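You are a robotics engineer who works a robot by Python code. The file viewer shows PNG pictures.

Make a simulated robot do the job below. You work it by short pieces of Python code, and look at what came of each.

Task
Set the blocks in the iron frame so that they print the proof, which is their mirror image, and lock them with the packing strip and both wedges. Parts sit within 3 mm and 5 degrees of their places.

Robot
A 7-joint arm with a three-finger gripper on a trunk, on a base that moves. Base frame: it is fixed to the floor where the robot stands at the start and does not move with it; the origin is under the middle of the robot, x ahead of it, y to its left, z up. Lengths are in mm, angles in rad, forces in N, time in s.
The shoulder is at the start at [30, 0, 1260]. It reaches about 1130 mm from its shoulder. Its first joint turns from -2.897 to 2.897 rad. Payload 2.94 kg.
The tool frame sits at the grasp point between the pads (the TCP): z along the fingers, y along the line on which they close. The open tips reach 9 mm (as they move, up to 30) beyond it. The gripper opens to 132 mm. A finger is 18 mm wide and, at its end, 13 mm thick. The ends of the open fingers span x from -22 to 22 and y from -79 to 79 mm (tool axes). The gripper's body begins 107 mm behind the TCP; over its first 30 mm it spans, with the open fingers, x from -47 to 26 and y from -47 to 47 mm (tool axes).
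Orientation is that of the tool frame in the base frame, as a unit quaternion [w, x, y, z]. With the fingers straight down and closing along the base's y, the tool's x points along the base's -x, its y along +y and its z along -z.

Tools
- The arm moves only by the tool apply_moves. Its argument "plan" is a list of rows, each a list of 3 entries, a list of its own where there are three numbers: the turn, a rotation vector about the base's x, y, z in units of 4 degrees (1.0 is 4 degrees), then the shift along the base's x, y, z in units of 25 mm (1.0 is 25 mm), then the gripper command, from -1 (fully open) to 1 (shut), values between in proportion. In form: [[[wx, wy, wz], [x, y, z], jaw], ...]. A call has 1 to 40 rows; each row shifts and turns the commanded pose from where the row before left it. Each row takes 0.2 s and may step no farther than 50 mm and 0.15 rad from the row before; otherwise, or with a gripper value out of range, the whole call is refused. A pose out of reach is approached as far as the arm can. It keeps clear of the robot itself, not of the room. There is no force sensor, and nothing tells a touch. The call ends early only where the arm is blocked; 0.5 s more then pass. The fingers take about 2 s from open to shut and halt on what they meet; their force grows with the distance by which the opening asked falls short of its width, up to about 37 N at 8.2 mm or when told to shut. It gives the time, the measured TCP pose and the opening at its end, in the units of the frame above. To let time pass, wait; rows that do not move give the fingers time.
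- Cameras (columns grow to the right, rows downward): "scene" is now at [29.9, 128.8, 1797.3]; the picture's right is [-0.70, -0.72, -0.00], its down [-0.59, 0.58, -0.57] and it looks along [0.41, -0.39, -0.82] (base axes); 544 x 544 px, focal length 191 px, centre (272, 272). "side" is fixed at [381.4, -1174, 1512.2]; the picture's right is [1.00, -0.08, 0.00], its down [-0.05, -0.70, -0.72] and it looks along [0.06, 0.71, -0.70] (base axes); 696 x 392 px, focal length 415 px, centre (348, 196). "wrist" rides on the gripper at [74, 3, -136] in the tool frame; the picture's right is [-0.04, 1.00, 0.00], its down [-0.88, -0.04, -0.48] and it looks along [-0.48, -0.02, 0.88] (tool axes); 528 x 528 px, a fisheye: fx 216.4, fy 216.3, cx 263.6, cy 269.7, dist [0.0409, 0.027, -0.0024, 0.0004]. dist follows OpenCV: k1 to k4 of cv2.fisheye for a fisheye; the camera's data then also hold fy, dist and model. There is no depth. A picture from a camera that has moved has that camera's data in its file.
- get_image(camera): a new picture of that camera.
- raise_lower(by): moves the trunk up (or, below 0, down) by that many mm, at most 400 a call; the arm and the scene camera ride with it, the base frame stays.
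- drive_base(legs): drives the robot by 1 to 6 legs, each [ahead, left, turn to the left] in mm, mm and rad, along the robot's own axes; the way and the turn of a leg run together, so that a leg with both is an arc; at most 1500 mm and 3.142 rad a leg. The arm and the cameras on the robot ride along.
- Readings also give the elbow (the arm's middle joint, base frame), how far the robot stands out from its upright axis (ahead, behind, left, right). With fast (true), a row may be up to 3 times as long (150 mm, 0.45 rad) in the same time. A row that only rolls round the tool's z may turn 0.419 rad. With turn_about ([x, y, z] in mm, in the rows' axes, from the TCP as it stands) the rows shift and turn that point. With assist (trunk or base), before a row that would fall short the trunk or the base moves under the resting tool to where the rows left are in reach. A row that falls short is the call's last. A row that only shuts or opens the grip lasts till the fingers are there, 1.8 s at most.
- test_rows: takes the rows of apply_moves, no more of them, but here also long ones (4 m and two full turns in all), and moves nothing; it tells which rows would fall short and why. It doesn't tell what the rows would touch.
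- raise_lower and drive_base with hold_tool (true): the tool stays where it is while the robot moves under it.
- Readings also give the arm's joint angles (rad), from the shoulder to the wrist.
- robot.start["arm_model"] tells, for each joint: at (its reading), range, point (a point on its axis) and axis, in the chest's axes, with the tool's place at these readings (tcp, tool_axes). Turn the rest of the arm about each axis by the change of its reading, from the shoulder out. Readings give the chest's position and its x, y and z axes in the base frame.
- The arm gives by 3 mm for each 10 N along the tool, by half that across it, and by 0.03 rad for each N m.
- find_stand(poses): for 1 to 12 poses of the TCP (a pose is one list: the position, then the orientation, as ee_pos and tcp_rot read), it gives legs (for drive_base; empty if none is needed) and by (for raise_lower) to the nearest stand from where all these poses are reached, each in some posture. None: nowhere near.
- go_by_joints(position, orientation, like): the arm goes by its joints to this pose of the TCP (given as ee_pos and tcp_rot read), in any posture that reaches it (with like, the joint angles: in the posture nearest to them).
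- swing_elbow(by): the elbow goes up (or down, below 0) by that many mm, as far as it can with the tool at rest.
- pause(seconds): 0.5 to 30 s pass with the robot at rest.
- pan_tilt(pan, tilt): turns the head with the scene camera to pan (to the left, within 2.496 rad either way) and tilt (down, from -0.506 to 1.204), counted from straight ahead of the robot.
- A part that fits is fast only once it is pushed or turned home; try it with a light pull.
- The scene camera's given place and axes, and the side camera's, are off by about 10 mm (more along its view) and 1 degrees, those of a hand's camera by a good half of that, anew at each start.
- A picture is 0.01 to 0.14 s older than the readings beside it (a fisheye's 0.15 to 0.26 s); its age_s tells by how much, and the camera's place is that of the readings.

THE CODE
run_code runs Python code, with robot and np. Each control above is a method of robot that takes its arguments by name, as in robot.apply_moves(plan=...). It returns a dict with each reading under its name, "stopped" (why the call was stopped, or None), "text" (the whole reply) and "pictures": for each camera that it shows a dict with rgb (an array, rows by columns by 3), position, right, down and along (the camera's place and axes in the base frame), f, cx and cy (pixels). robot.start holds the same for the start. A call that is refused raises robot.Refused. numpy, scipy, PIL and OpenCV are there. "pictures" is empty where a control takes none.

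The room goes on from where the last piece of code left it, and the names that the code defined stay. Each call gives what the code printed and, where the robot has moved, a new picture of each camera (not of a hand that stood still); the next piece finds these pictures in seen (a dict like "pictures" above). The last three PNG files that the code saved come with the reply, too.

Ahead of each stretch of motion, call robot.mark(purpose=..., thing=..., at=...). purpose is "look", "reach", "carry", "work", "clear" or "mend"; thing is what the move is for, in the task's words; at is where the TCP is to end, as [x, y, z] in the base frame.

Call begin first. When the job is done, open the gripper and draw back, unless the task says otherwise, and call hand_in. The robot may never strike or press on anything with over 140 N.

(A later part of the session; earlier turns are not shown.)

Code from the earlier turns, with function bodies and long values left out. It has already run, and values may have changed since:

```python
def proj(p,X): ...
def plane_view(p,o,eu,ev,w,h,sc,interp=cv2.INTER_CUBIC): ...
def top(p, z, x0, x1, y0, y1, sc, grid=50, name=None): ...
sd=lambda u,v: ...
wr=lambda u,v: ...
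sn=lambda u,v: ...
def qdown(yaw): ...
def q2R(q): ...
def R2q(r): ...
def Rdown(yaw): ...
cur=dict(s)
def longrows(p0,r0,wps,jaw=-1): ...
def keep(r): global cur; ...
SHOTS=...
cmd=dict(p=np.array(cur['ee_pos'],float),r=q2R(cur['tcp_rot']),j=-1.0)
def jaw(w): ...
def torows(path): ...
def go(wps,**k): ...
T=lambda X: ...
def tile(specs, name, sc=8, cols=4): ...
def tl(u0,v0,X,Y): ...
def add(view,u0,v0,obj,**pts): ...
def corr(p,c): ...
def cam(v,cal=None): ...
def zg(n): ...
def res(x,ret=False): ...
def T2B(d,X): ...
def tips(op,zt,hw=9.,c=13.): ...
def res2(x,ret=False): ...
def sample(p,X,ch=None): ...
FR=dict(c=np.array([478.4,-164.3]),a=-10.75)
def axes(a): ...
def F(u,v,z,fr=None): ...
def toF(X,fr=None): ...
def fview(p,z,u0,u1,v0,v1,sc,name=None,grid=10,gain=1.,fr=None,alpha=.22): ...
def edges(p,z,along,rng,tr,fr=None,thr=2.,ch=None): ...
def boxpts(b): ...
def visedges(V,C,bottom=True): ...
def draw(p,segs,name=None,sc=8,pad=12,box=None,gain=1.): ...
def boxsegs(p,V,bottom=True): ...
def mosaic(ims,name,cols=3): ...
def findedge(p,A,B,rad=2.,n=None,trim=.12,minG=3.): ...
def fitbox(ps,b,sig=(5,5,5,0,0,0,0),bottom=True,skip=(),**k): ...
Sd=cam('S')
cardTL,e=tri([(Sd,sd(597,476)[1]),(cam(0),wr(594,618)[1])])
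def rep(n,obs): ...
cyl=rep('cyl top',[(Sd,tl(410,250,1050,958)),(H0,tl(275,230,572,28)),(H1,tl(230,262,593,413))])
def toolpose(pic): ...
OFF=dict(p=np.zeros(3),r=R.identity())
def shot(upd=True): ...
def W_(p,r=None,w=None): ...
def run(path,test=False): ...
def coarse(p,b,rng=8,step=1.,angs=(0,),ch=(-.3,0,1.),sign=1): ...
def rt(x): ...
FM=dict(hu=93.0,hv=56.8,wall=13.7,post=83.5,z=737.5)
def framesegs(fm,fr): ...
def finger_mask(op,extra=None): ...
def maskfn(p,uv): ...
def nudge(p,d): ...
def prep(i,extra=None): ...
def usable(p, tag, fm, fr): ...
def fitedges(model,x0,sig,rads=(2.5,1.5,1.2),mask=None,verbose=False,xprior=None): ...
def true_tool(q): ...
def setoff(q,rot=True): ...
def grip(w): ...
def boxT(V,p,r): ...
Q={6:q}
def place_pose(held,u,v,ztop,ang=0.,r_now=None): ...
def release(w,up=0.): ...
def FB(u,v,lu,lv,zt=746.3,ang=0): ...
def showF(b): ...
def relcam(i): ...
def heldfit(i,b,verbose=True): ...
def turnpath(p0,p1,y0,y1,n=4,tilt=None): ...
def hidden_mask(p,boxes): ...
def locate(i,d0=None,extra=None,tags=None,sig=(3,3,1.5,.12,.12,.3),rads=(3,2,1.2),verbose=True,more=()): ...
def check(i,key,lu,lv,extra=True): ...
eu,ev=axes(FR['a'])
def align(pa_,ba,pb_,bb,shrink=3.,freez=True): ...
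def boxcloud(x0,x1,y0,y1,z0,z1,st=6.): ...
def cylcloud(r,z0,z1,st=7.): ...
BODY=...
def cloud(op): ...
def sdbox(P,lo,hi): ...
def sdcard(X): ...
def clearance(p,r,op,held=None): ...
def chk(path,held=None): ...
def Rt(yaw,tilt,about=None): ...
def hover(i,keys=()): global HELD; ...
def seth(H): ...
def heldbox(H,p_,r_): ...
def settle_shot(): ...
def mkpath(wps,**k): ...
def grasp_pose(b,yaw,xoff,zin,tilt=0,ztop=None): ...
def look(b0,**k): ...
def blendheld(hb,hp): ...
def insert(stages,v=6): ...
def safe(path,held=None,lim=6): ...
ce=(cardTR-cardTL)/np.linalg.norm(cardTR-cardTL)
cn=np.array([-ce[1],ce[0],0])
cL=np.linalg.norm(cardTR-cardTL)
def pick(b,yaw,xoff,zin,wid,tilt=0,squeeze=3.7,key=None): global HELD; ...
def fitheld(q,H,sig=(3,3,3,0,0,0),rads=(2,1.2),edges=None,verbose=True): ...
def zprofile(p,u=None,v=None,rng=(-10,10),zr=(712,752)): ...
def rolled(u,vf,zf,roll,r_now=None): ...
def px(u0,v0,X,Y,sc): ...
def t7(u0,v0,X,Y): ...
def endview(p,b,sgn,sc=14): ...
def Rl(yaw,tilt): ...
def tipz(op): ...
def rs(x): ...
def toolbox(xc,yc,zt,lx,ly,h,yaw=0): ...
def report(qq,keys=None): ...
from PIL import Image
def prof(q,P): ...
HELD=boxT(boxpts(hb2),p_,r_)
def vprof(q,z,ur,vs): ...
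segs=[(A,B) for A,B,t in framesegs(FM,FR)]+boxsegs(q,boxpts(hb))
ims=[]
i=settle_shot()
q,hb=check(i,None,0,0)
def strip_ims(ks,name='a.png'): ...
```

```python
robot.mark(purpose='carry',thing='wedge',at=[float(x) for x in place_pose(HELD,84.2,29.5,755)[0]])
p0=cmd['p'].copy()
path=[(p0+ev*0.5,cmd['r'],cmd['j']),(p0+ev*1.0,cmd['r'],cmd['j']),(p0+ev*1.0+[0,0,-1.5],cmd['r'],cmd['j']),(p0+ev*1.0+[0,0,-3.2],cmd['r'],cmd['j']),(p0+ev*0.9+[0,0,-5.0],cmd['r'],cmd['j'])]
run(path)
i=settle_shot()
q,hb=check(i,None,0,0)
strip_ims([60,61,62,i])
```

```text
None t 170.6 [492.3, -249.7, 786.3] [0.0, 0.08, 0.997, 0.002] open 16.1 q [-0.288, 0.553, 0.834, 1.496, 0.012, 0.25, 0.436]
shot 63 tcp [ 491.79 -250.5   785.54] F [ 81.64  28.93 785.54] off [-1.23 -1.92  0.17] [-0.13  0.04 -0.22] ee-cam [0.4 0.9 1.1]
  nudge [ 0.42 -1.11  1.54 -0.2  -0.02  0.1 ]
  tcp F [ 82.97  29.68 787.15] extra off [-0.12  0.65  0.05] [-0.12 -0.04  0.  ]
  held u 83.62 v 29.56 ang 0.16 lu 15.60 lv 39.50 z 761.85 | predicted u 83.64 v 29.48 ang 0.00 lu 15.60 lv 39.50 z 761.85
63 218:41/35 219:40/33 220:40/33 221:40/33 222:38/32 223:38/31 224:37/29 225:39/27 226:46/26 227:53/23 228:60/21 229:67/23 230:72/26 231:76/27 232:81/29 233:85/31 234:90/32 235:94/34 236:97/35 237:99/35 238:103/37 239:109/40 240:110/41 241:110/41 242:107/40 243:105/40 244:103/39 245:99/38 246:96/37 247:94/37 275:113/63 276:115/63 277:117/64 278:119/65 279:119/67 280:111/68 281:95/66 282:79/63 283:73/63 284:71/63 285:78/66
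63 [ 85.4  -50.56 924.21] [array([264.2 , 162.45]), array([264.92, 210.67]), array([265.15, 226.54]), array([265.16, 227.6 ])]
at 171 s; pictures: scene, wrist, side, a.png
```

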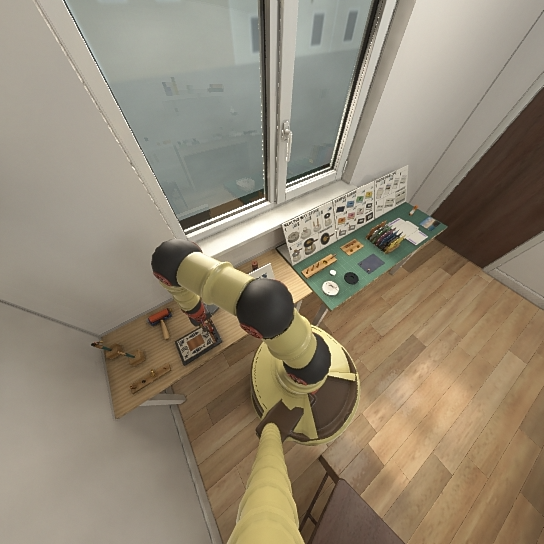

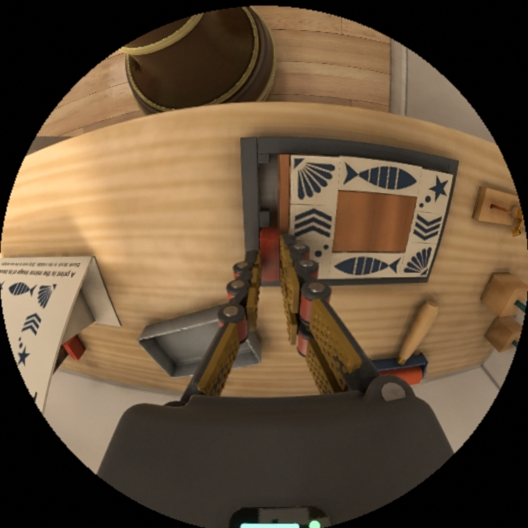

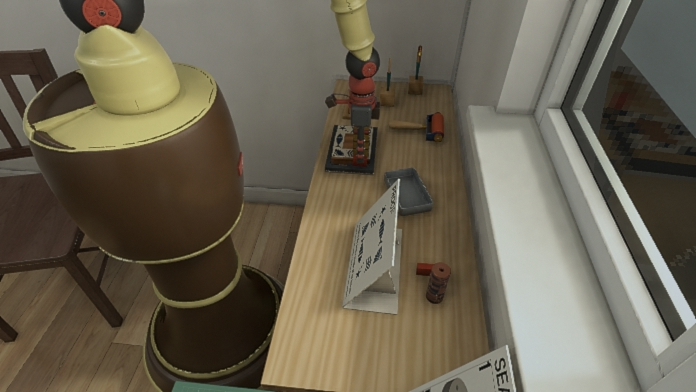

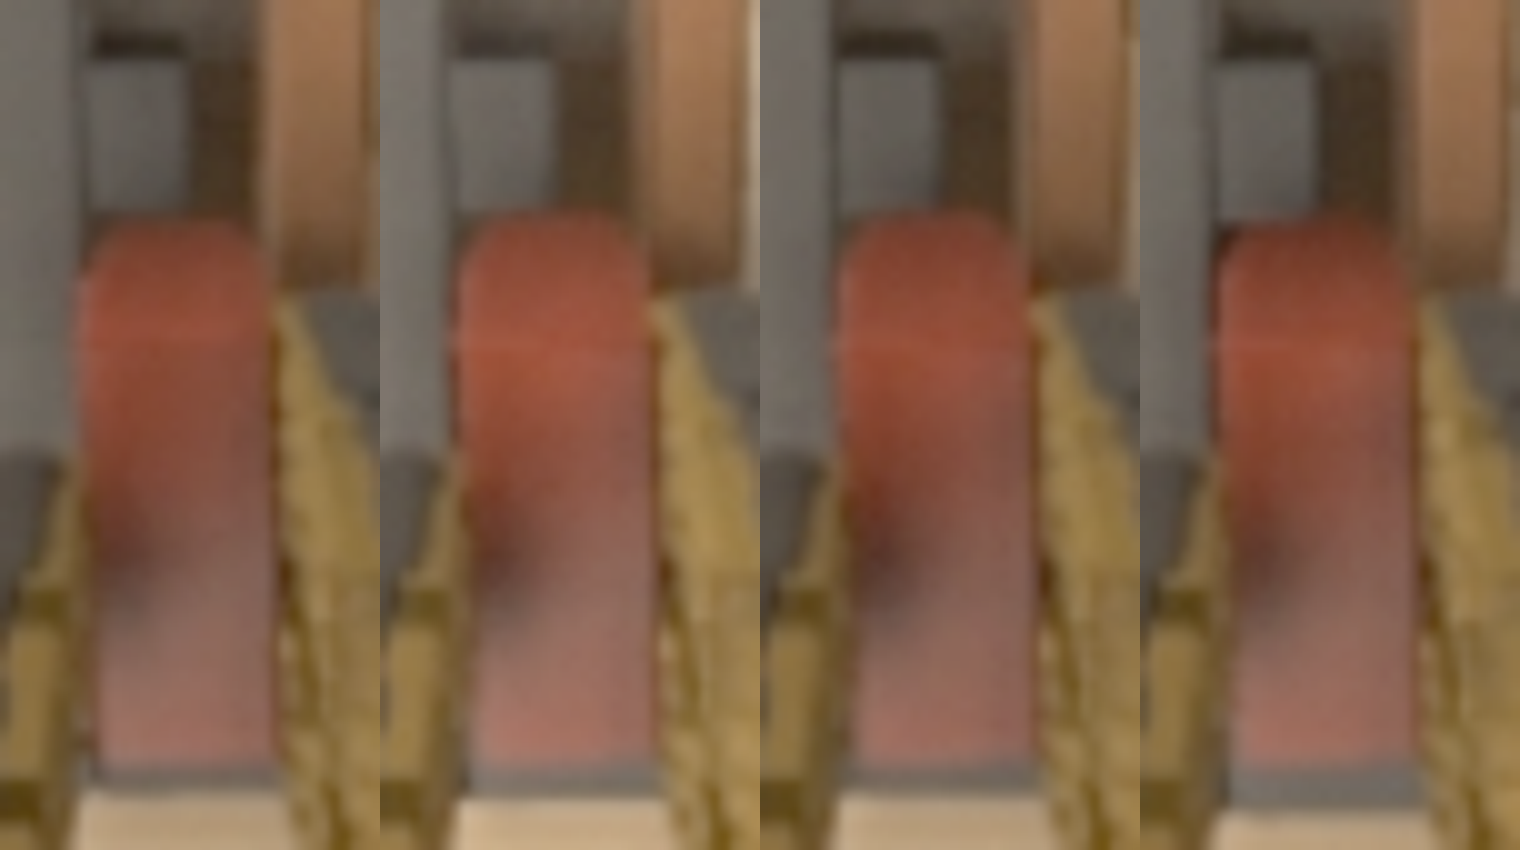

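```python
p0=cmd['p'].copy()
path=[(p0+ev*a+eu*c+[0,0,dz],cmd['r'],cmd['j']) for a,c,dz in [(0,.2,-2.2),(-.1,.4,-4.6),(-.2,.4,-6.6),(-.3,.4,-8.0),(-.3,.4,-8.9)]]
run(path)
i=settle_shot()
q,hb=check(i,None,0,0)
strip_ims([60,62,63,i]); print(cur['opening'])
draw(q,[(F(0,0,0),F(0,0,1))],'b.png',sc=8,box=(225,130,345,300),gain=1.6)
```

```text
None t 172.3 [489.7, -250.8, 777.8] [0.001, 0.08, 0.997, 0.003] open 16.1 q [-0.286, 0.569, 0.84, 1.485, 0.019, 0.239, 0.429]
shot 64 tcp [ 490.91 -252.84  778.22] F [ 84.1   28.5  778.22] off [-1.74 -3.92  1.76] [-0.03  0.03 -0.21] ee-cam [-1.3  2.  -0.5]
  nudge [ 1.05  0.47  0.58 -0.22 -0.03  0.01]
  tcp F [ 83.94  29.6  778.89] extra off [-0.01  0.05  0.69] [-0.04 -0.05 -0.07]
  held u 84.56 v 29.42 ang 0.21 lu 15.60 lv 39.50 z 753.59 | predicted u 84.57 v 29.40 ang -0.07 lu 15.60 lv 39.50 z 753.59
64 218:40/35 219:39/34 220:39/34 221:39/34 222:39/33 223:39/33 224:39/33 225:38/32 226:38/31 227:38/30 228:40/28 229:43/23 230:49/20 231:57/21 232:64/22 233:69/24 234:73/25 235:76/26 236:79/27 237:81/27 238:88/30 239:97/35 240:102/37 241:101/37 242:99/37 243:98/36 244:96/36 245:93/36 246:90/35 247:88/35 275:108/59 276:109/59 277:112/60 278:113/60 279:113/62 280:106/64 281:90/61 282:74/58 283:69/60 284:67/60 285:67/61
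64 [ 86.45 -50.63 915.94] [array([265.13, 162.64]), array([265.9 , 212.97]), array([266.13, 229.45]), array([266.14, 230.55])]
16.1
at 173 s; pictures: scene, wrist, side, a.png, b.png
```

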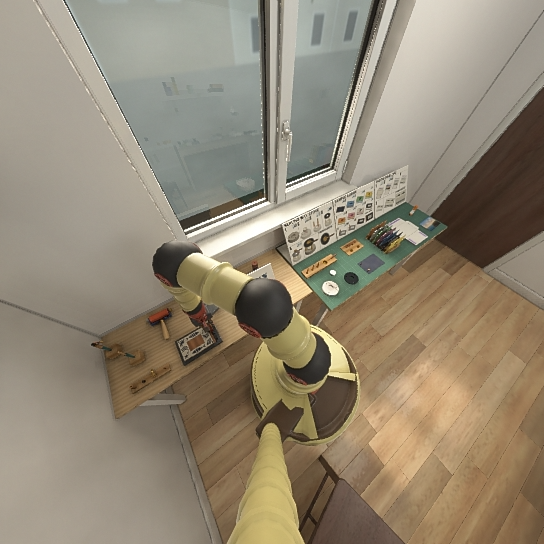

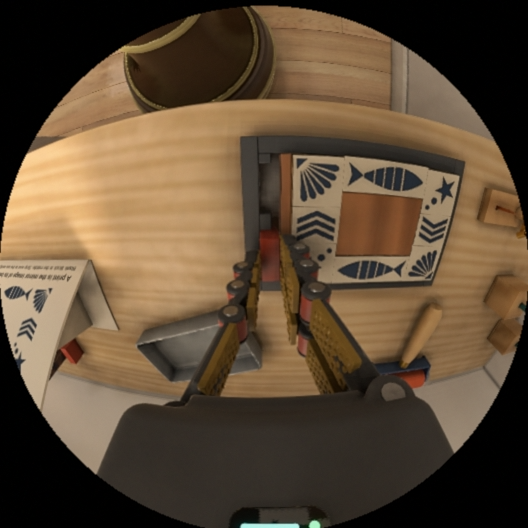

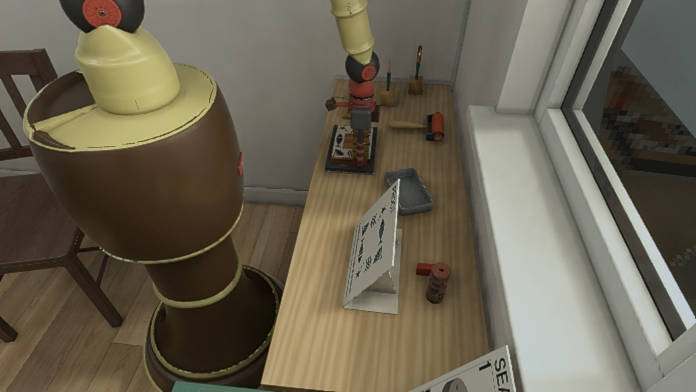

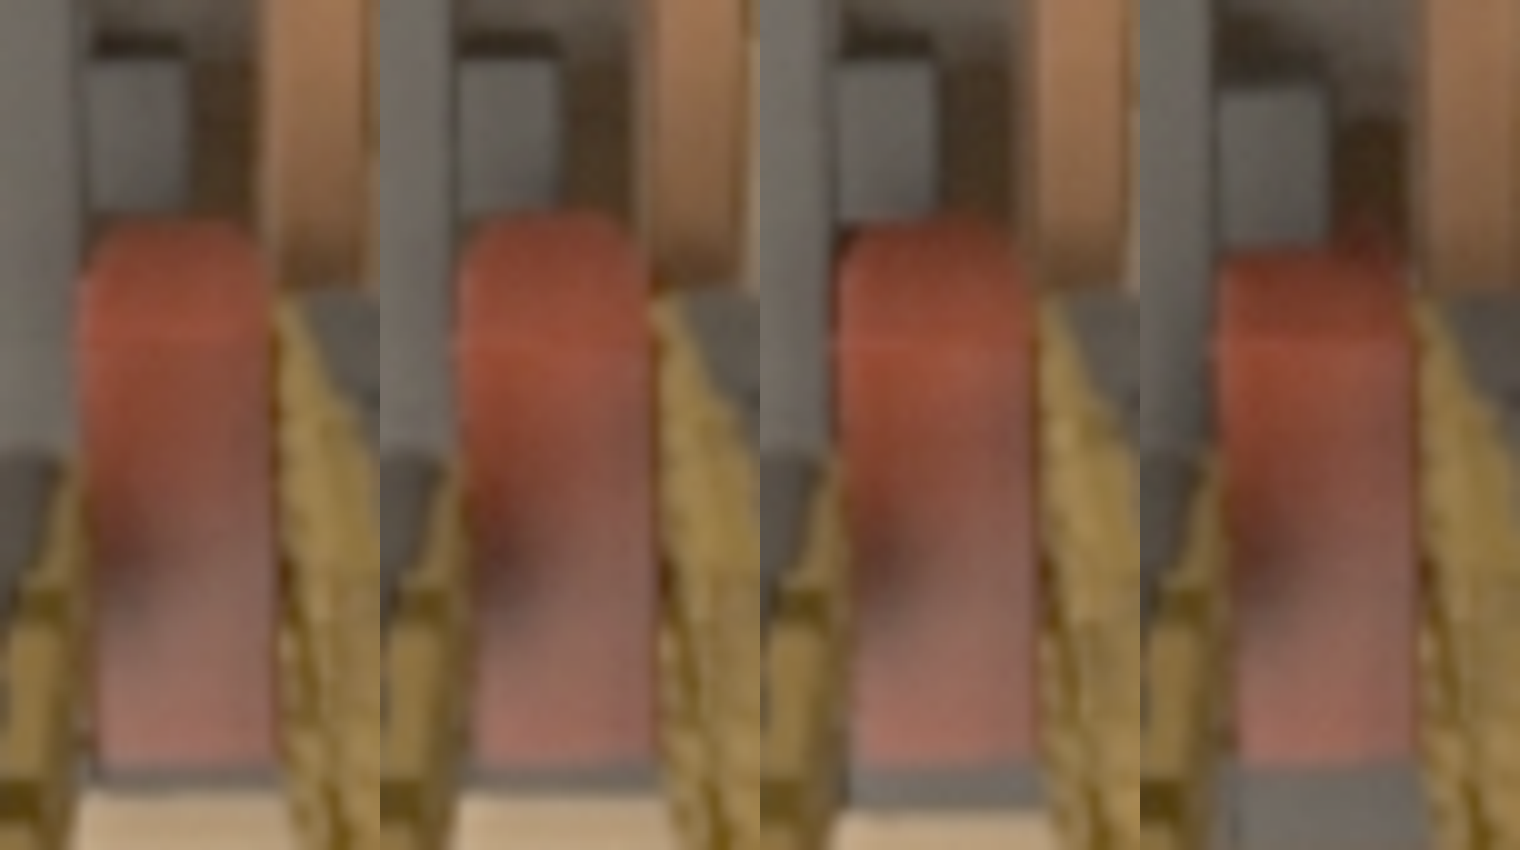

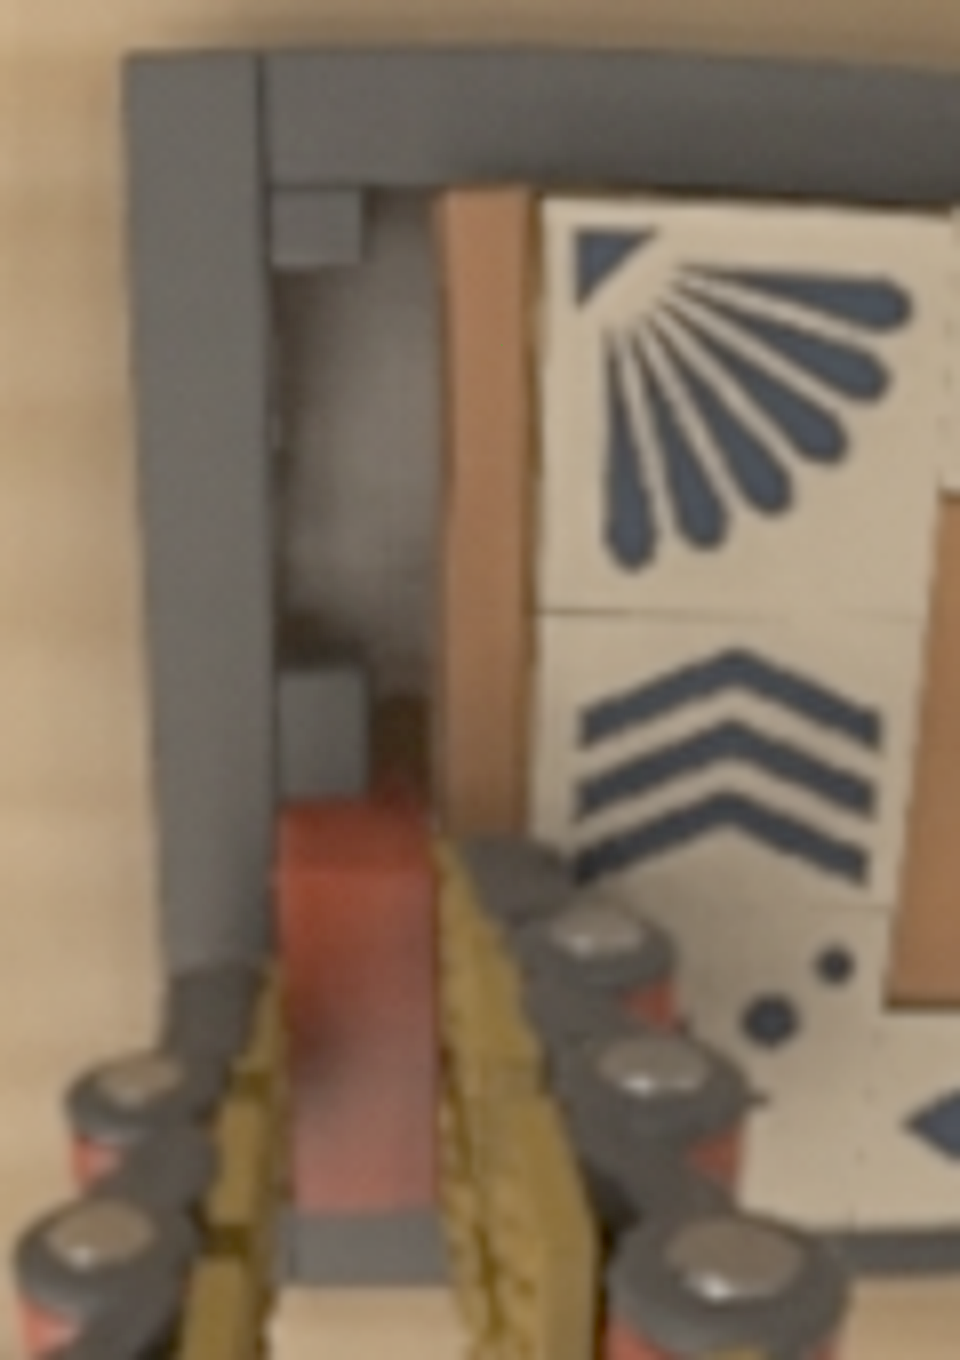

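```python
p0=cmd['p'].copy()
robot.mark(purpose='work',thing='wedge',at=[float(x) for x in p0+OFF['p']+[0,0,-1]])
path=[(p0+ev*a+eu*c+[0,0,dz],cmd['r'],cmd['j']) for a,c,dz in [(-.4,.1,-1.6),(-.9,.3,-3.2)]]
run(path)
i=settle_shot()
q,hb=check(i,None,0,0)
strip_ims([60,63,64,i]); print(cur['opening'])
```

```text
None t 173.4 [489.1, -251.6, 776.1] [0.006, 0.08, 0.997, 0.003] open 16.1 q [-0.288, 0.569, 0.843, 1.487, 0.007, 0.225, 0.443]
shot 65 tcp [ 490.81 -251.33  777.34] F [ 82.63  28.12 777.34] off [-0.9  -2.28  4.07] [-0.12 -0.35 -0.26] ee-cam [-1.7 -0.3 -1.2]
  nudge [ 0.25 -1.63  0.36 -0.03 -0.13 -0.  ]
  tcp F [ 84.22  29.   777.89] extra off [0.28 0.01 2.89] [ 0.06 -0.54 -0.14]
  held u 84.80 v 29.26 ang -0.20 lu 15.60 lv 39.50 z 752.58 | predicted u 84.77 v 29.00 ang -0.14 lu 15.60 lv 39.50 z 752.58
65 218:39/34 219:39/33 220:39/34 221:39/33 222:39/34 223:38/33 224:38/32 225:36/30 226:35/29 227:34/28 228:35/27 229:37/24 230:42/21 231:48/19 232:53/19 233:59/21 234:64/23 235:68/24 236:72/24 237:78/26 238:85/30 239:94/36 240:98/38 241:97/37 242:96/37 243:94/37 244:93/36 245:91/35 246:90/35 247:88/35 275:109/61 276:111/61 277:113/61 278:114/63 279:114/65 280:107/65 281:91/62 282:74/58 283:68/60 284:67/60 285:68/61
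65 [ 87.08 -52.35 914.27] [array([265.22, 163.02]), array([266.04, 213.67]), array([266.28, 230.19]), array([266.3 , 231.29])]
16.1
at 174 s; pictures: scene, wrist, side, a.png
```

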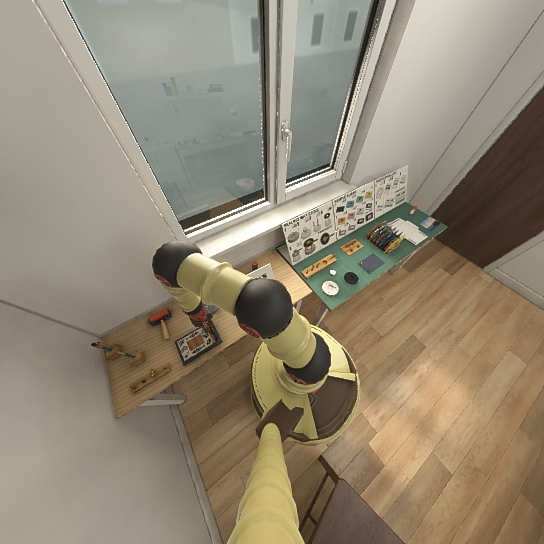

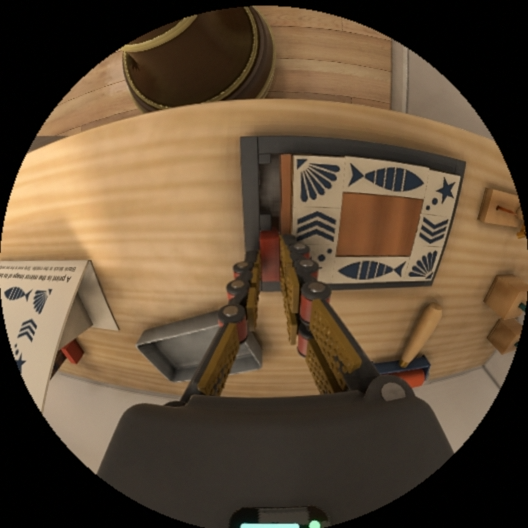

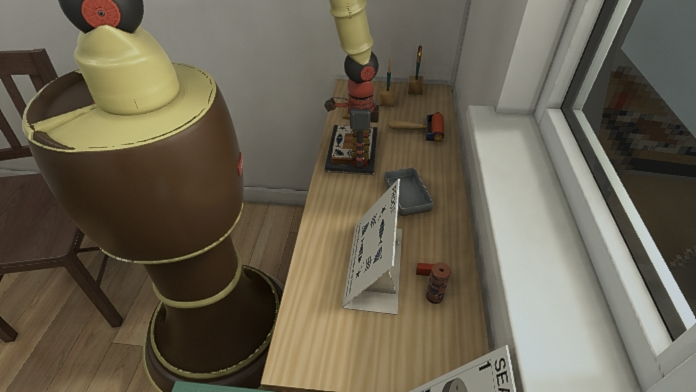

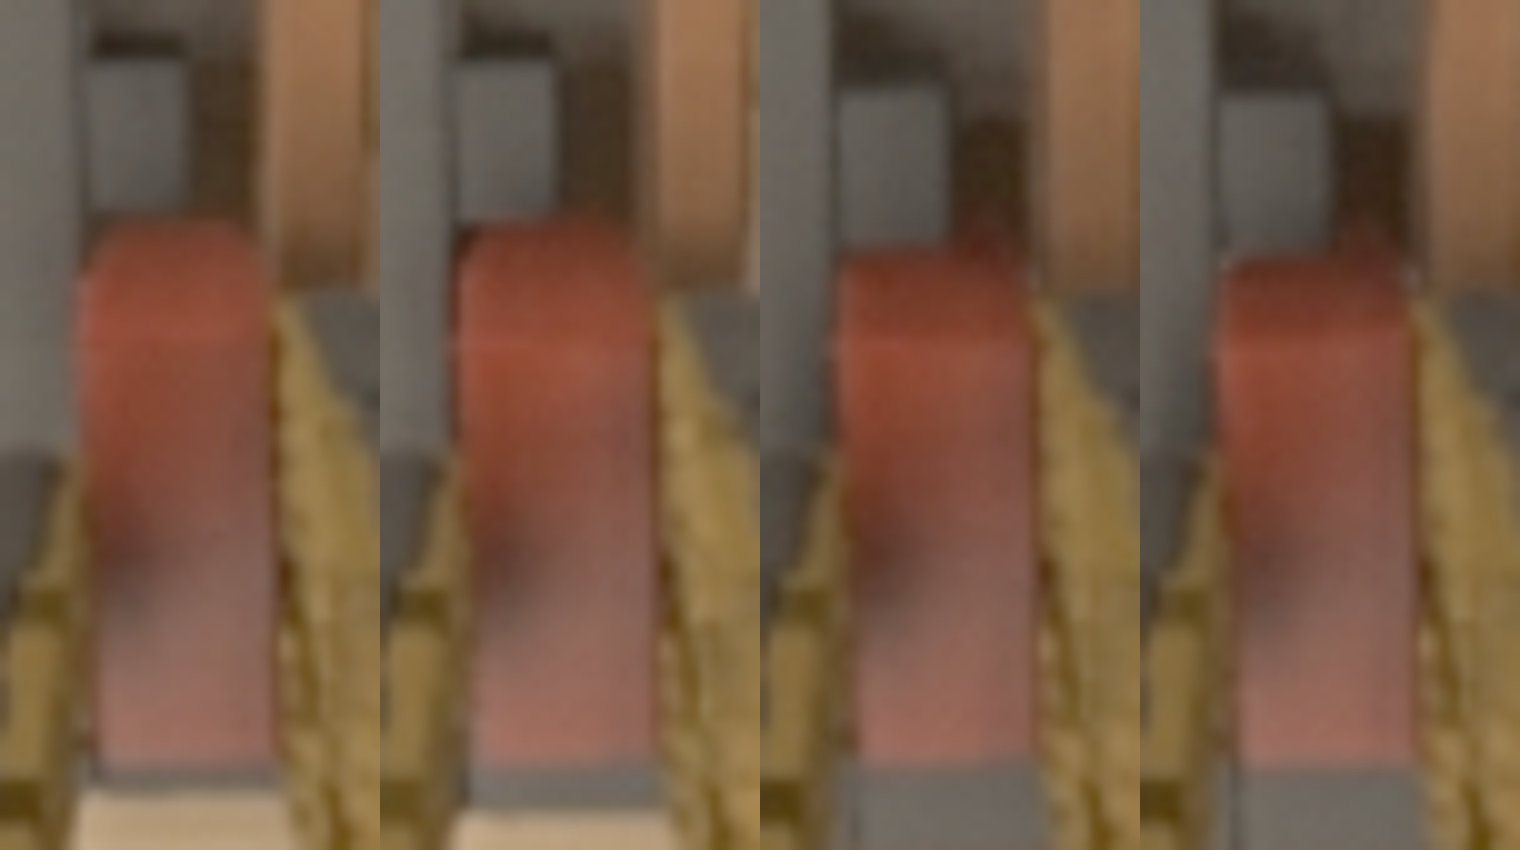

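```python
print(sorted(Q.keys()))
W2=np.array([597,-630,0,40,15.7,747.3,29.])
def cropat(q,X,half=22,sc=10,gain=1.5,segs=()):
    uv=proj(q,np.array(X,float)[None])[0]; u,v=np.round(uv).astype(int)
    return draw(q,list(segs) or [(np.array(X,float),np.array(X,float)+[0,0,.01])],None,sc=sc,box=(u-half,v-half,u+half,v+half),gain=gain)
res=[]
for k in sorted(Q):
    q=Q[k]; X=np.array([597,-630,747.3]); uv=proj(q,X[None])[0]; d=np.linalg.norm(q['position']-X)
    if 20<uv[0]<508 and 20<uv[1]<400: res.append((round(d),k,uv.round(),toF(q['position']).round()))
for r in sorted(res,key=lambda r:r[0])[:14]: print(r)
ks=[r[1] for r in sorted(res,key=lambda r:r[0])[:5]]
ims=[cropat(Q[k],[597,-630,740],half=26,sc=8) for k in ks]
sd=dict(Sd); sd['rgb']=robot.get_image(camera='side')['pictures']['side']['rgb']
ims.append(cropat(sd,[597,-630,740],half=26,sc=8))
Image.fromarray(np.vstack([np.hstack(ims[:3]),np.hstack(ims[3:6])])).save('a.png')
print(cyl,toF(np.r_[cyl[:2],0]),cardTL,toF(cardTL),ce,cn,cL,toF(cardTL+ce*cL))
```

```text
[4, 6, 7, 8, 11, 12, 13, 14, 15, 17, 18, 19, 20, 21, 22, 23, 25, 26, 27, 29, 30, 31, 32, 34, 35, 36, 37, 39, 40, 41, 43, 44, 45, 46, 48, 49, 50, 51, 52, 53, 54, 55, 56, 57, 59, 60, 61, 62, 63, 64, 65]
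(189, 15, array([187., 209.]), array([377., 151., 919.]))
(265, 41, array([ 63., 144.]), array([395.,   9., 924.]))
(266, 23, array([ 63., 216.]), array([229., 156., 908.]))
(271, 32, array([462.,  75.]), array([550.,  35., 926.]))
(274, 53, array([339., 382.]), array([662., 243., 897.]))
(285, 52, array([327., 369.]), array([663., 232., 915.]))
(287, 37, array([ 47., 101.]), array([308.,  16., 923.]))
(361, 46, array([119., 347.]), array([614., -54., 926.]))
(398, 27, array([118., 363.]), array([ 293., -124.,  924.]))
(463, 64, array([ 68., 353.]), array([ 86., -51., 916.]))
(463, 65, array([ 68., 354.]), array([ 87., -52., 914.]))
(467, 63, array([ 70., 349.]), array([ 85., -51., 924.]))
(468, 60, array([ 72., 348.]), array([ 87., -52., 930.]))
(468, 61, array([ 71., 348.]), array([ 85., -51., 928.]))
[ 608.0706 -689.5245  817.6944] [491.2704 225.0619   0.    ] [ 552.1773 -486.6652  887.3128] [302.3966 132.3114 887.3128] [-0.2167 -0.9762  0.    ] [ 0.9762 -0.2167  0.    ] 240.23316672537015 [542.5157 124.9073 887.3128]
at 174 s; pictures: a.png
```

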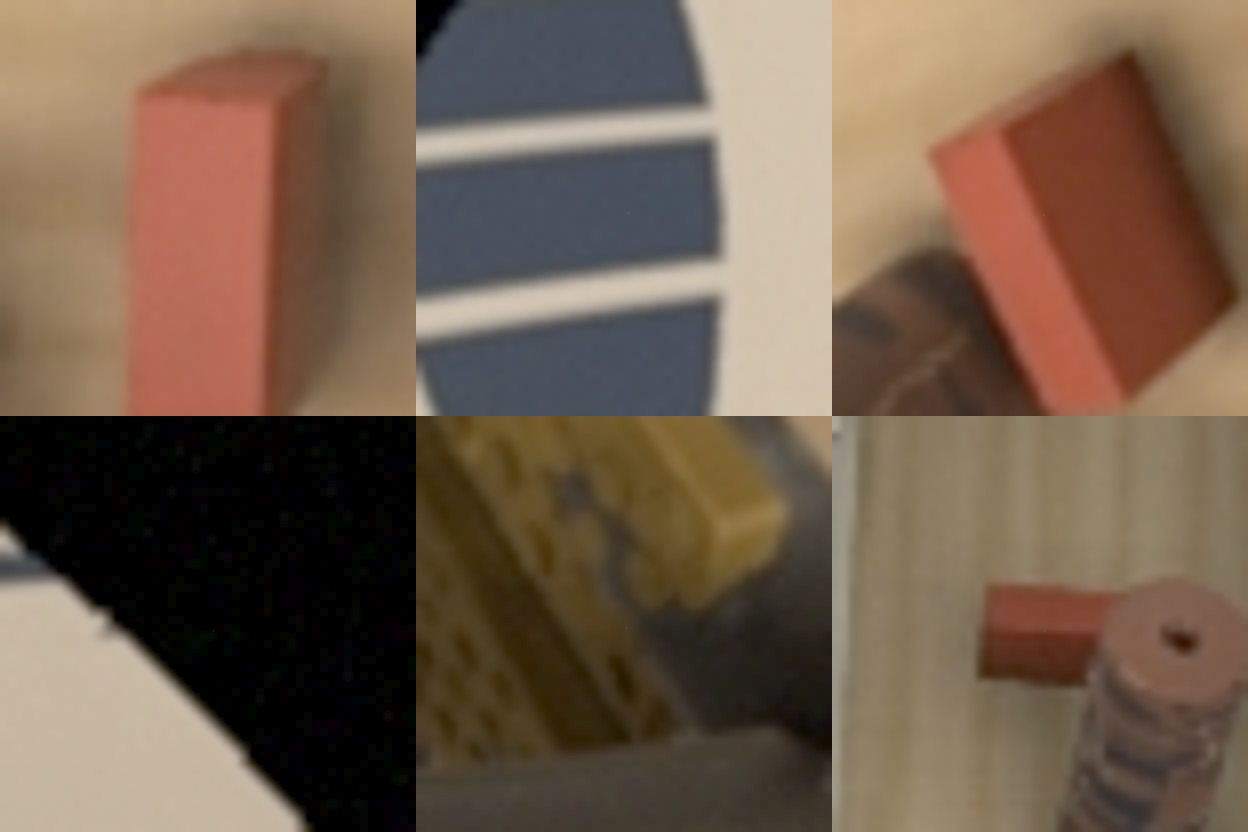

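```python
qa,qb=dict(Q[15],mask=None),dict(Q[23],mask=None)
b0=coarse(qa,np.array([600,-630,-8,40,15.7,747.3,29.]),rng=14,angs=range(-12,13,3),ch=(1,-1,0)); print(b0)
ba=fitbox([qa],b0,(5,5,5,2,2,0,0),bottom=False,rads=(1.5,1.2),verbose=True); print(ba,showF(ba))
bb=fitbox([qa,qb],ba,(5,5,5,2,2,3,0),bottom=False,rads=(3,1.5,1.2),verbose=True); print(bb,showF(bb))
def cylsegs(c,r=19.5):
    t=np.linspace(0,2*np.pi,25); S=[]
    for z in (818,719): P=np.stack([c[0]+r*np.cos(t),c[1]+r*np.sin(t),0*t+z],1); S+=list(zip(P[:-1],P[1:]))
    return S
ims=[cropat(q,[605,-650,750],half=75,sc=4,segs=boxsegs(q,boxpts(bb))+cylsegs(cyl)) for q in (qa,qb)]
Image.fromarray(np.hstack(ims)).save('a.png')
Image.fromarray(cropat(sd,[570,-620,780],half=80,sc=6,segs=boxsegs(sd,boxpts(bb))+cylsegs(cyl)+[(cardTL,cardTL+ce*cL)])).save('b.png')
Image.fromarray(qa['rgb']).resize((1056,1056),Image.BICUBIC).save('c.png')
```

```text
[ 603.  -630.    -8.    40.    15.7  747.3   29. ]
   edges 17:0.04 6:-0.01 17:0.00 7:0.00
[ 602.8727 -630.269   -11.0216   39.0324   15.5352  747.3      29.    ] u 434.02 v 208.90 ang -0.27 lu 15.54 lv 39.03 z 747.30
   edges 17:0.11 6:-0.01 17:0.07 7:0.06 14:-0.20 3:-0.21 15:-0.10 1:-0.44
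[ 602.4891 -629.734   -11.243    38.8098   15.5083  748.675    29.    ] u 433.57 v 208.43 ang -0.49 lu 15.51 lv 38.81 z 748.68
at 174 s; pictures: a.png, b.png, c.png
```

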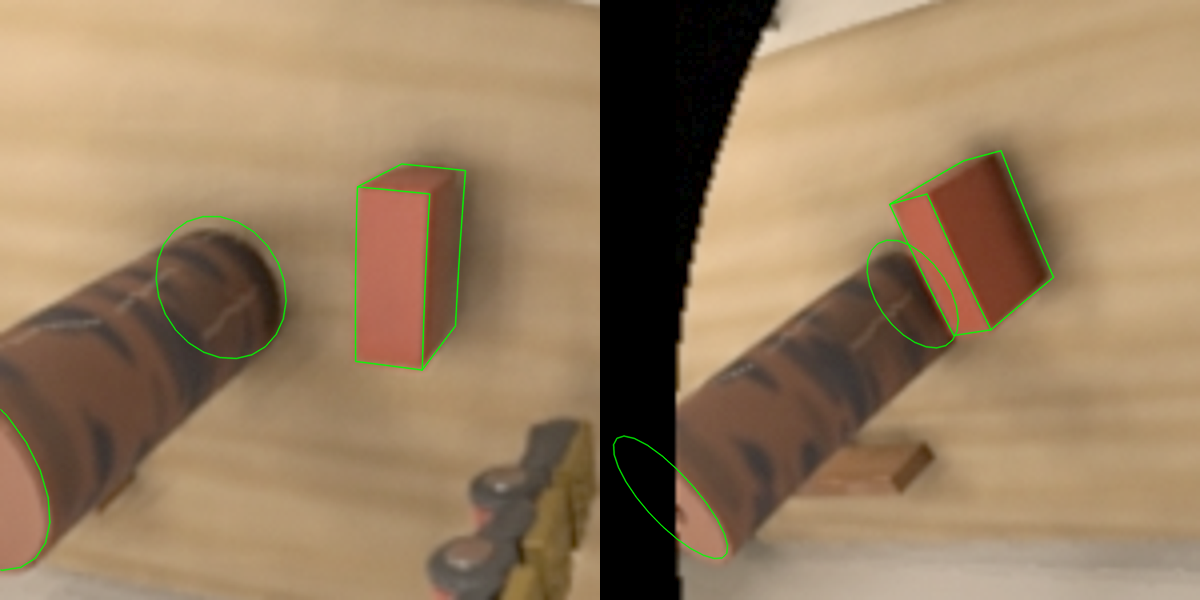

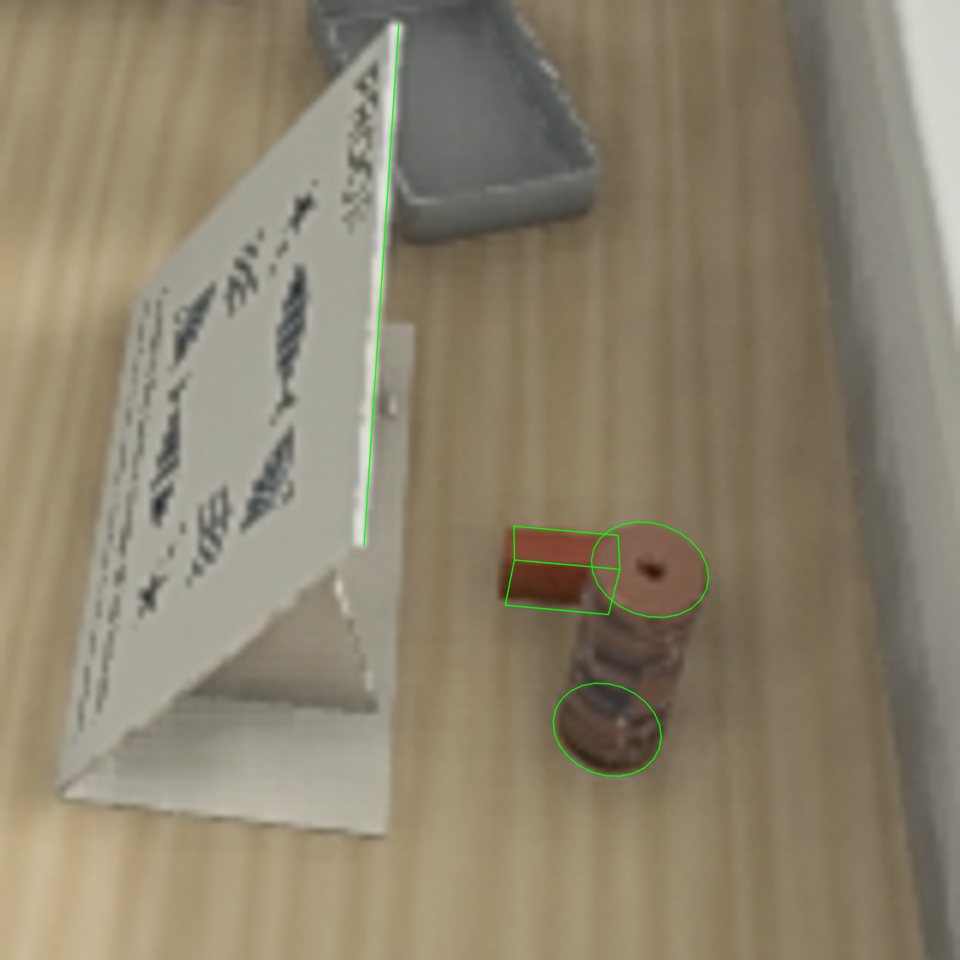

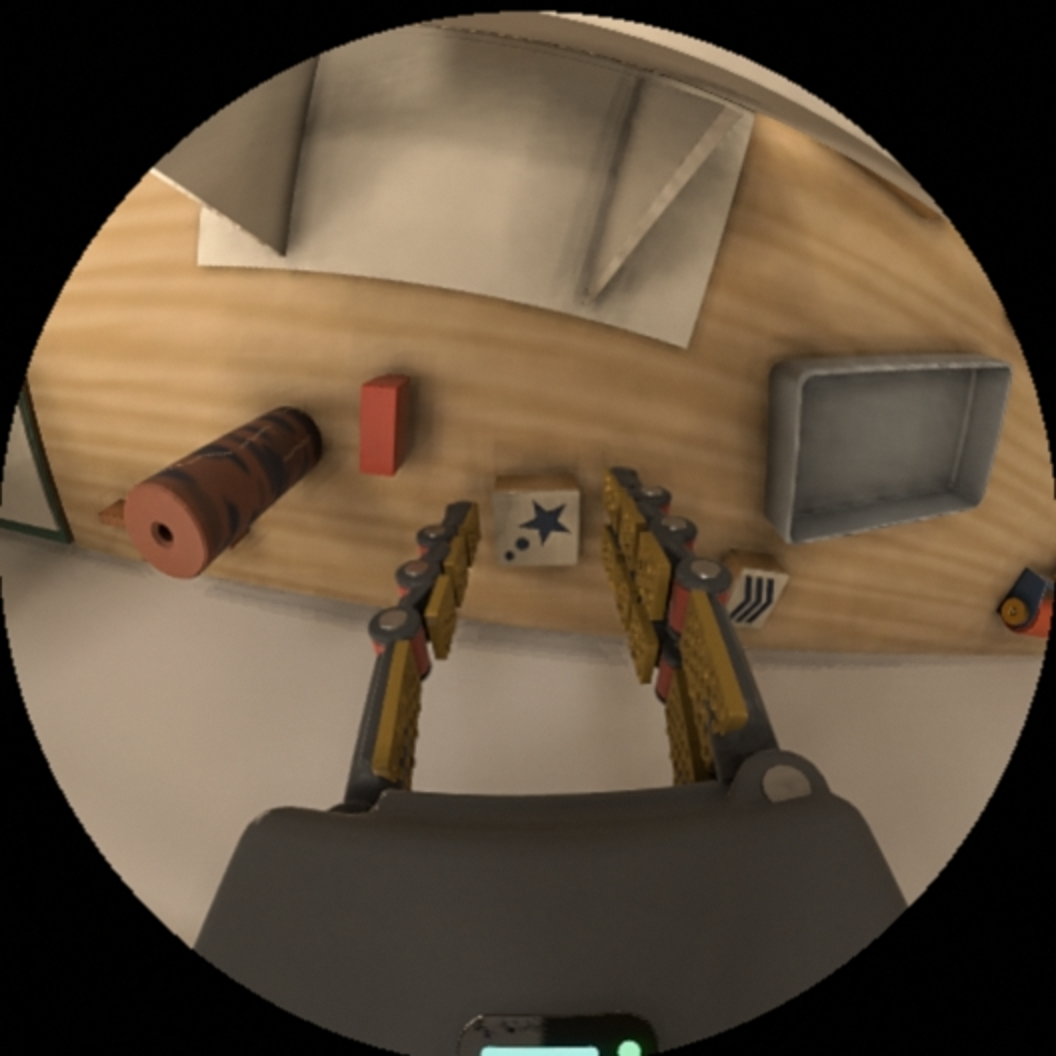

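```python
q=Q[57]; p_,r_=true_tool(q)
# outline of model finger boxes over the picture
def fing(op):
    zt=tipz(op); h=op/2; S=[]
    for (x,y0,y1,z0,z1) in [(9.5,-h-13,-h,zt-20,zt),(11,-h-18,-h,zt-60,zt-20),(12,-h-24,-h,zt-90,zt-60),(12,-max(h+24,47),-min(h,20),-107,zt-90)]:
        P=[p_+r_.apply(a) for a in [(x,y0,z0),(x,y1,z0),(x,y1,z1),(x,y0,z1)]]; S+=[(P[k],P[(k+1)%4]) for k in range(4)]
    return S
draw(q,fing(28.5),'a.png',sc=5,box=(150,220,300,420),gain=1.6)
for op in (16,22,24,26,28):
    g,rg=grasp_pose(ba,ba[2],0,25.3); print(op,{k:round(float(v),1) for k,v in clearance(g,rg,op).items()})
for tilt in (0,4,8,-4):
    g,rg=grasp_pose(ba,ba[2],0,25.3,tilt); print('tilt',tilt,{k:round(float(v),1) for k,v in clearance(g,rg,25).items()})
print(BODY.min(0),BODY.max(0))
```

```text
16 {'sill': 36.6, 'wall': 82.0, 'card': 18.6, 'cyl': 6.1, 'poster': 223.9, 'low': 741.5}
22 {'sill': 36.6, 'wall': 82.0, 'card': 18.6, 'cyl': 3.1, 'poster': 223.9, 'low': 740.9}
24 {'sill': 36.6, 'wall': 82.0, 'card': 18.6, 'cyl': 2.1, 'poster': 223.9, 'low': 740.7}
26 {'sill': 36.6, 'wall': 82.0, 'card': 18.6, 'cyl': 1.1, 'poster': 223.9, 'low': 740.5}
28 {'sill': 36.6, 'wall': 82.0, 'card': 18.6, 'cyl': 0.2, 'poster': 223.9, 'low': 740.4}
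tilt 0 {'sill': 36.6, 'wall': 82.0, 'card': 18.6, 'cyl': 1.6, 'poster': 223.9, 'low': 740.6}
tilt 4 {'sill': 46.1, 'wall': 91.3, 'card': 13.1, 'cyl': 2.7, 'poster': 223.9, 'low': 739.1}
tilt 8 {'sill': 56.9, 'wall': 100.9, 'card': 8.4, 'cyl': 4.4, 'poster': 223.9, 'low': 737.5}
tilt -4 {'sill': 22.6, 'wall': 65.5, 'card': 23.4, 'cyl': 1.2, 'poster': 223.8, 'low': 739.1}
[ -47.  -47. -300.] [  97.   47. -107.]
at 174 s; pictures: a.png
```

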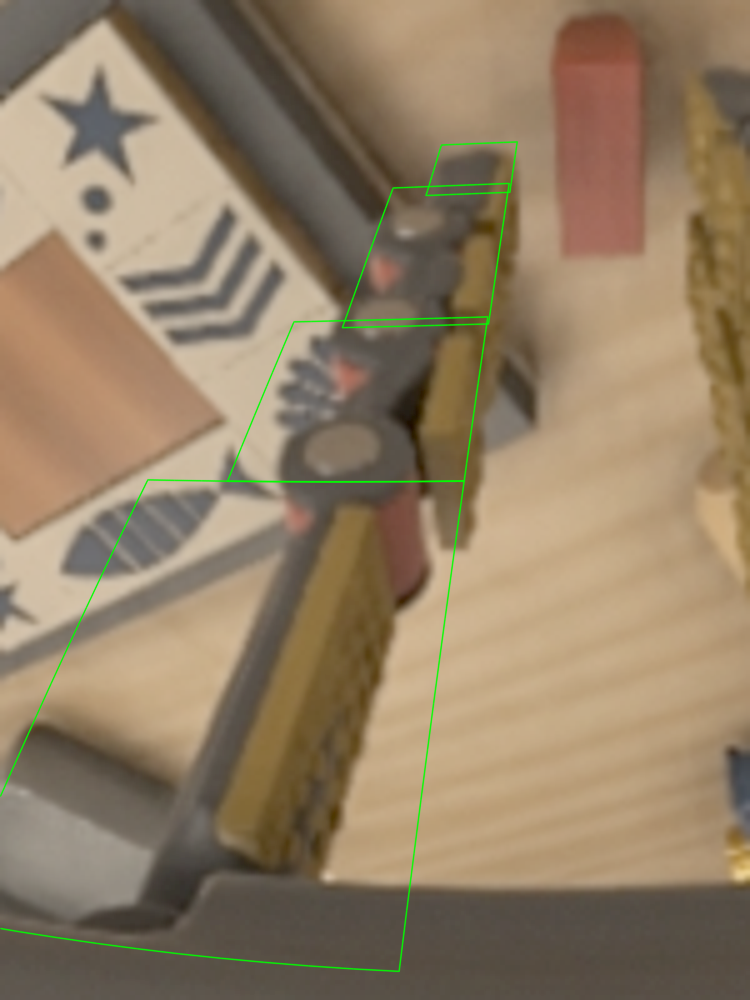

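```python
def cloud(op):
    zt=tipz(op); h=op/2
    return np.vstack([BODY,boxcloud(-22.5,22.5,h,h+13,zt-20,zt,4),boxcloud(-23,23,h,h+18,zt-60,zt-20),boxcloud(-24,24,h,h+24,zt-90,zt-60),boxcloud(-24,24,min(h,20),max(h+24,47),-107,zt-90),
      boxcloud(-9.5,9.5,-h-13,-h,zt-20,zt,4),boxcloud(-11,11,-h-18,-h,zt-60,zt-20),boxcloud(-12,12,-h-19.5,-h,zt-90,zt-60),boxcloud(-12,12,-max(h+22,38),-min(h,20),-107,zt-90)])
HELD1=HELD.copy()
p0=cmd['p']+OFF['p']
robot.mark(purpose='clear',thing='wedge',at=[float(x) for x in p0+[0,0,45]])
release(22.5,up=3.9)
W2=ba.copy(); W2[:2]=(ba[:2]+bb[:2])/2; W2[3:5]=39.5,15.6
g,rg=grasp_pose(W2,W2[2],0,25.3)
robot.mark(purpose='reach',thing='wedge',at=[float(x) for x in g])
p0=cmd['p']+OFF['p']
w=[W_(np.r_[p0[:2],826.])]
OFF['p']=np.array([-0.5,-3.5,1.5])
w+=[W_(F(250,204,828),rg,26),W_(F(428.5,208,822)),W_(F(431,208.5,792))]
path=mkpath(w,v=34,acc=10,blend=16)
for st in path: print(toF(st[0]+OFF['p']).round(1),round((1-st[2])/2*132.2,1))
safe(path,lim=6)
q,b=look(W2,ch=(1,-1,0),rng=7)
print(showF(b),cur['opening'])
Image.fromarray(cropat(q,[605,-650,750],half=90,sc=5,segs=boxsegs(q,boxpts(b))+cylsegs(cyl))).save('b.png')
```

```text
None t 174.9 [488.8, -251.1, 778.0] [0.002, 0.081, 0.997, 0.004] open 22.3 q [-0.286, 0.567, 0.841, 1.489, 0.035, 0.234, 0.415]
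[ 83.8  28.7 789.2] 22.5
[ 83.8  28.7 808.8] 22.5
[ 91.7  37.1 825.9] 26.0
[113.9  60.5 826.2] 26.0
[136.1  83.9 826.5] 26.0
[158.2 107.3 826.8] 26.0
[180.4 130.7 827.1] 26.0
[202.6 154.  827.4] 26.0
[224.8 177.4 827.7] 26.0
[247.2 200.3 827.9] 26.0
[277.8 204.6 827.1] 26.0
[310.  205.3 826. ] 26.0
[342.2 206.1 824.9] 26.0
[374.1 206.8 823.8] 26.0
[401.8 207.4 822.9] 26.0
[423.4 207.9 821.5] 26.0
[429.5 208.2 809.6] 26.0
[430.5 208.4 798.1] 26.0
[431.  208.5 792. ] 26.0
19 rows {'sill': (28.0, 17), 'wall': (82.4, 18), 'card': (38.0, 18), 'cyl': (8.8, 18), 'poster': (226.9, 18), 'low': (752.1, 0)}
None t 179.8 [602.0, -626.1, 791.4] [-0.001, 0.095, 0.995, 0.001] open 26.4 q [0.38, 0.787, 0.651, 1.187, 0.003, 0.513, -0.192]
shot 66 tcp [ 602.61 -626.83  791.9 ] F [430.69 208.   791.9 ] off [-0.93 -3.11  1.4 ] [-0.09  0.1  -0.13] ee-cam [-0.6  0.6 -0.4]
   edges 15:-0.05 6:0.03 14:-0.02 6:0.34
[ 602.2691 -630.3326  -11.1079   39.2288   15.6505  747.3      29.    ]
true tcp [ 603.04 -627.22  792.  ] F [431.  208.5 792. ] off [-0.5 -3.5  1.5] [-0.09  0.1  -0.13]
u 434.20 v 208.32 ang -0.36 lu 15.65 lv 39.23 z 747.30 26.4
at 180 s; pictures: scene, wrist, side, a.png, b.png
```

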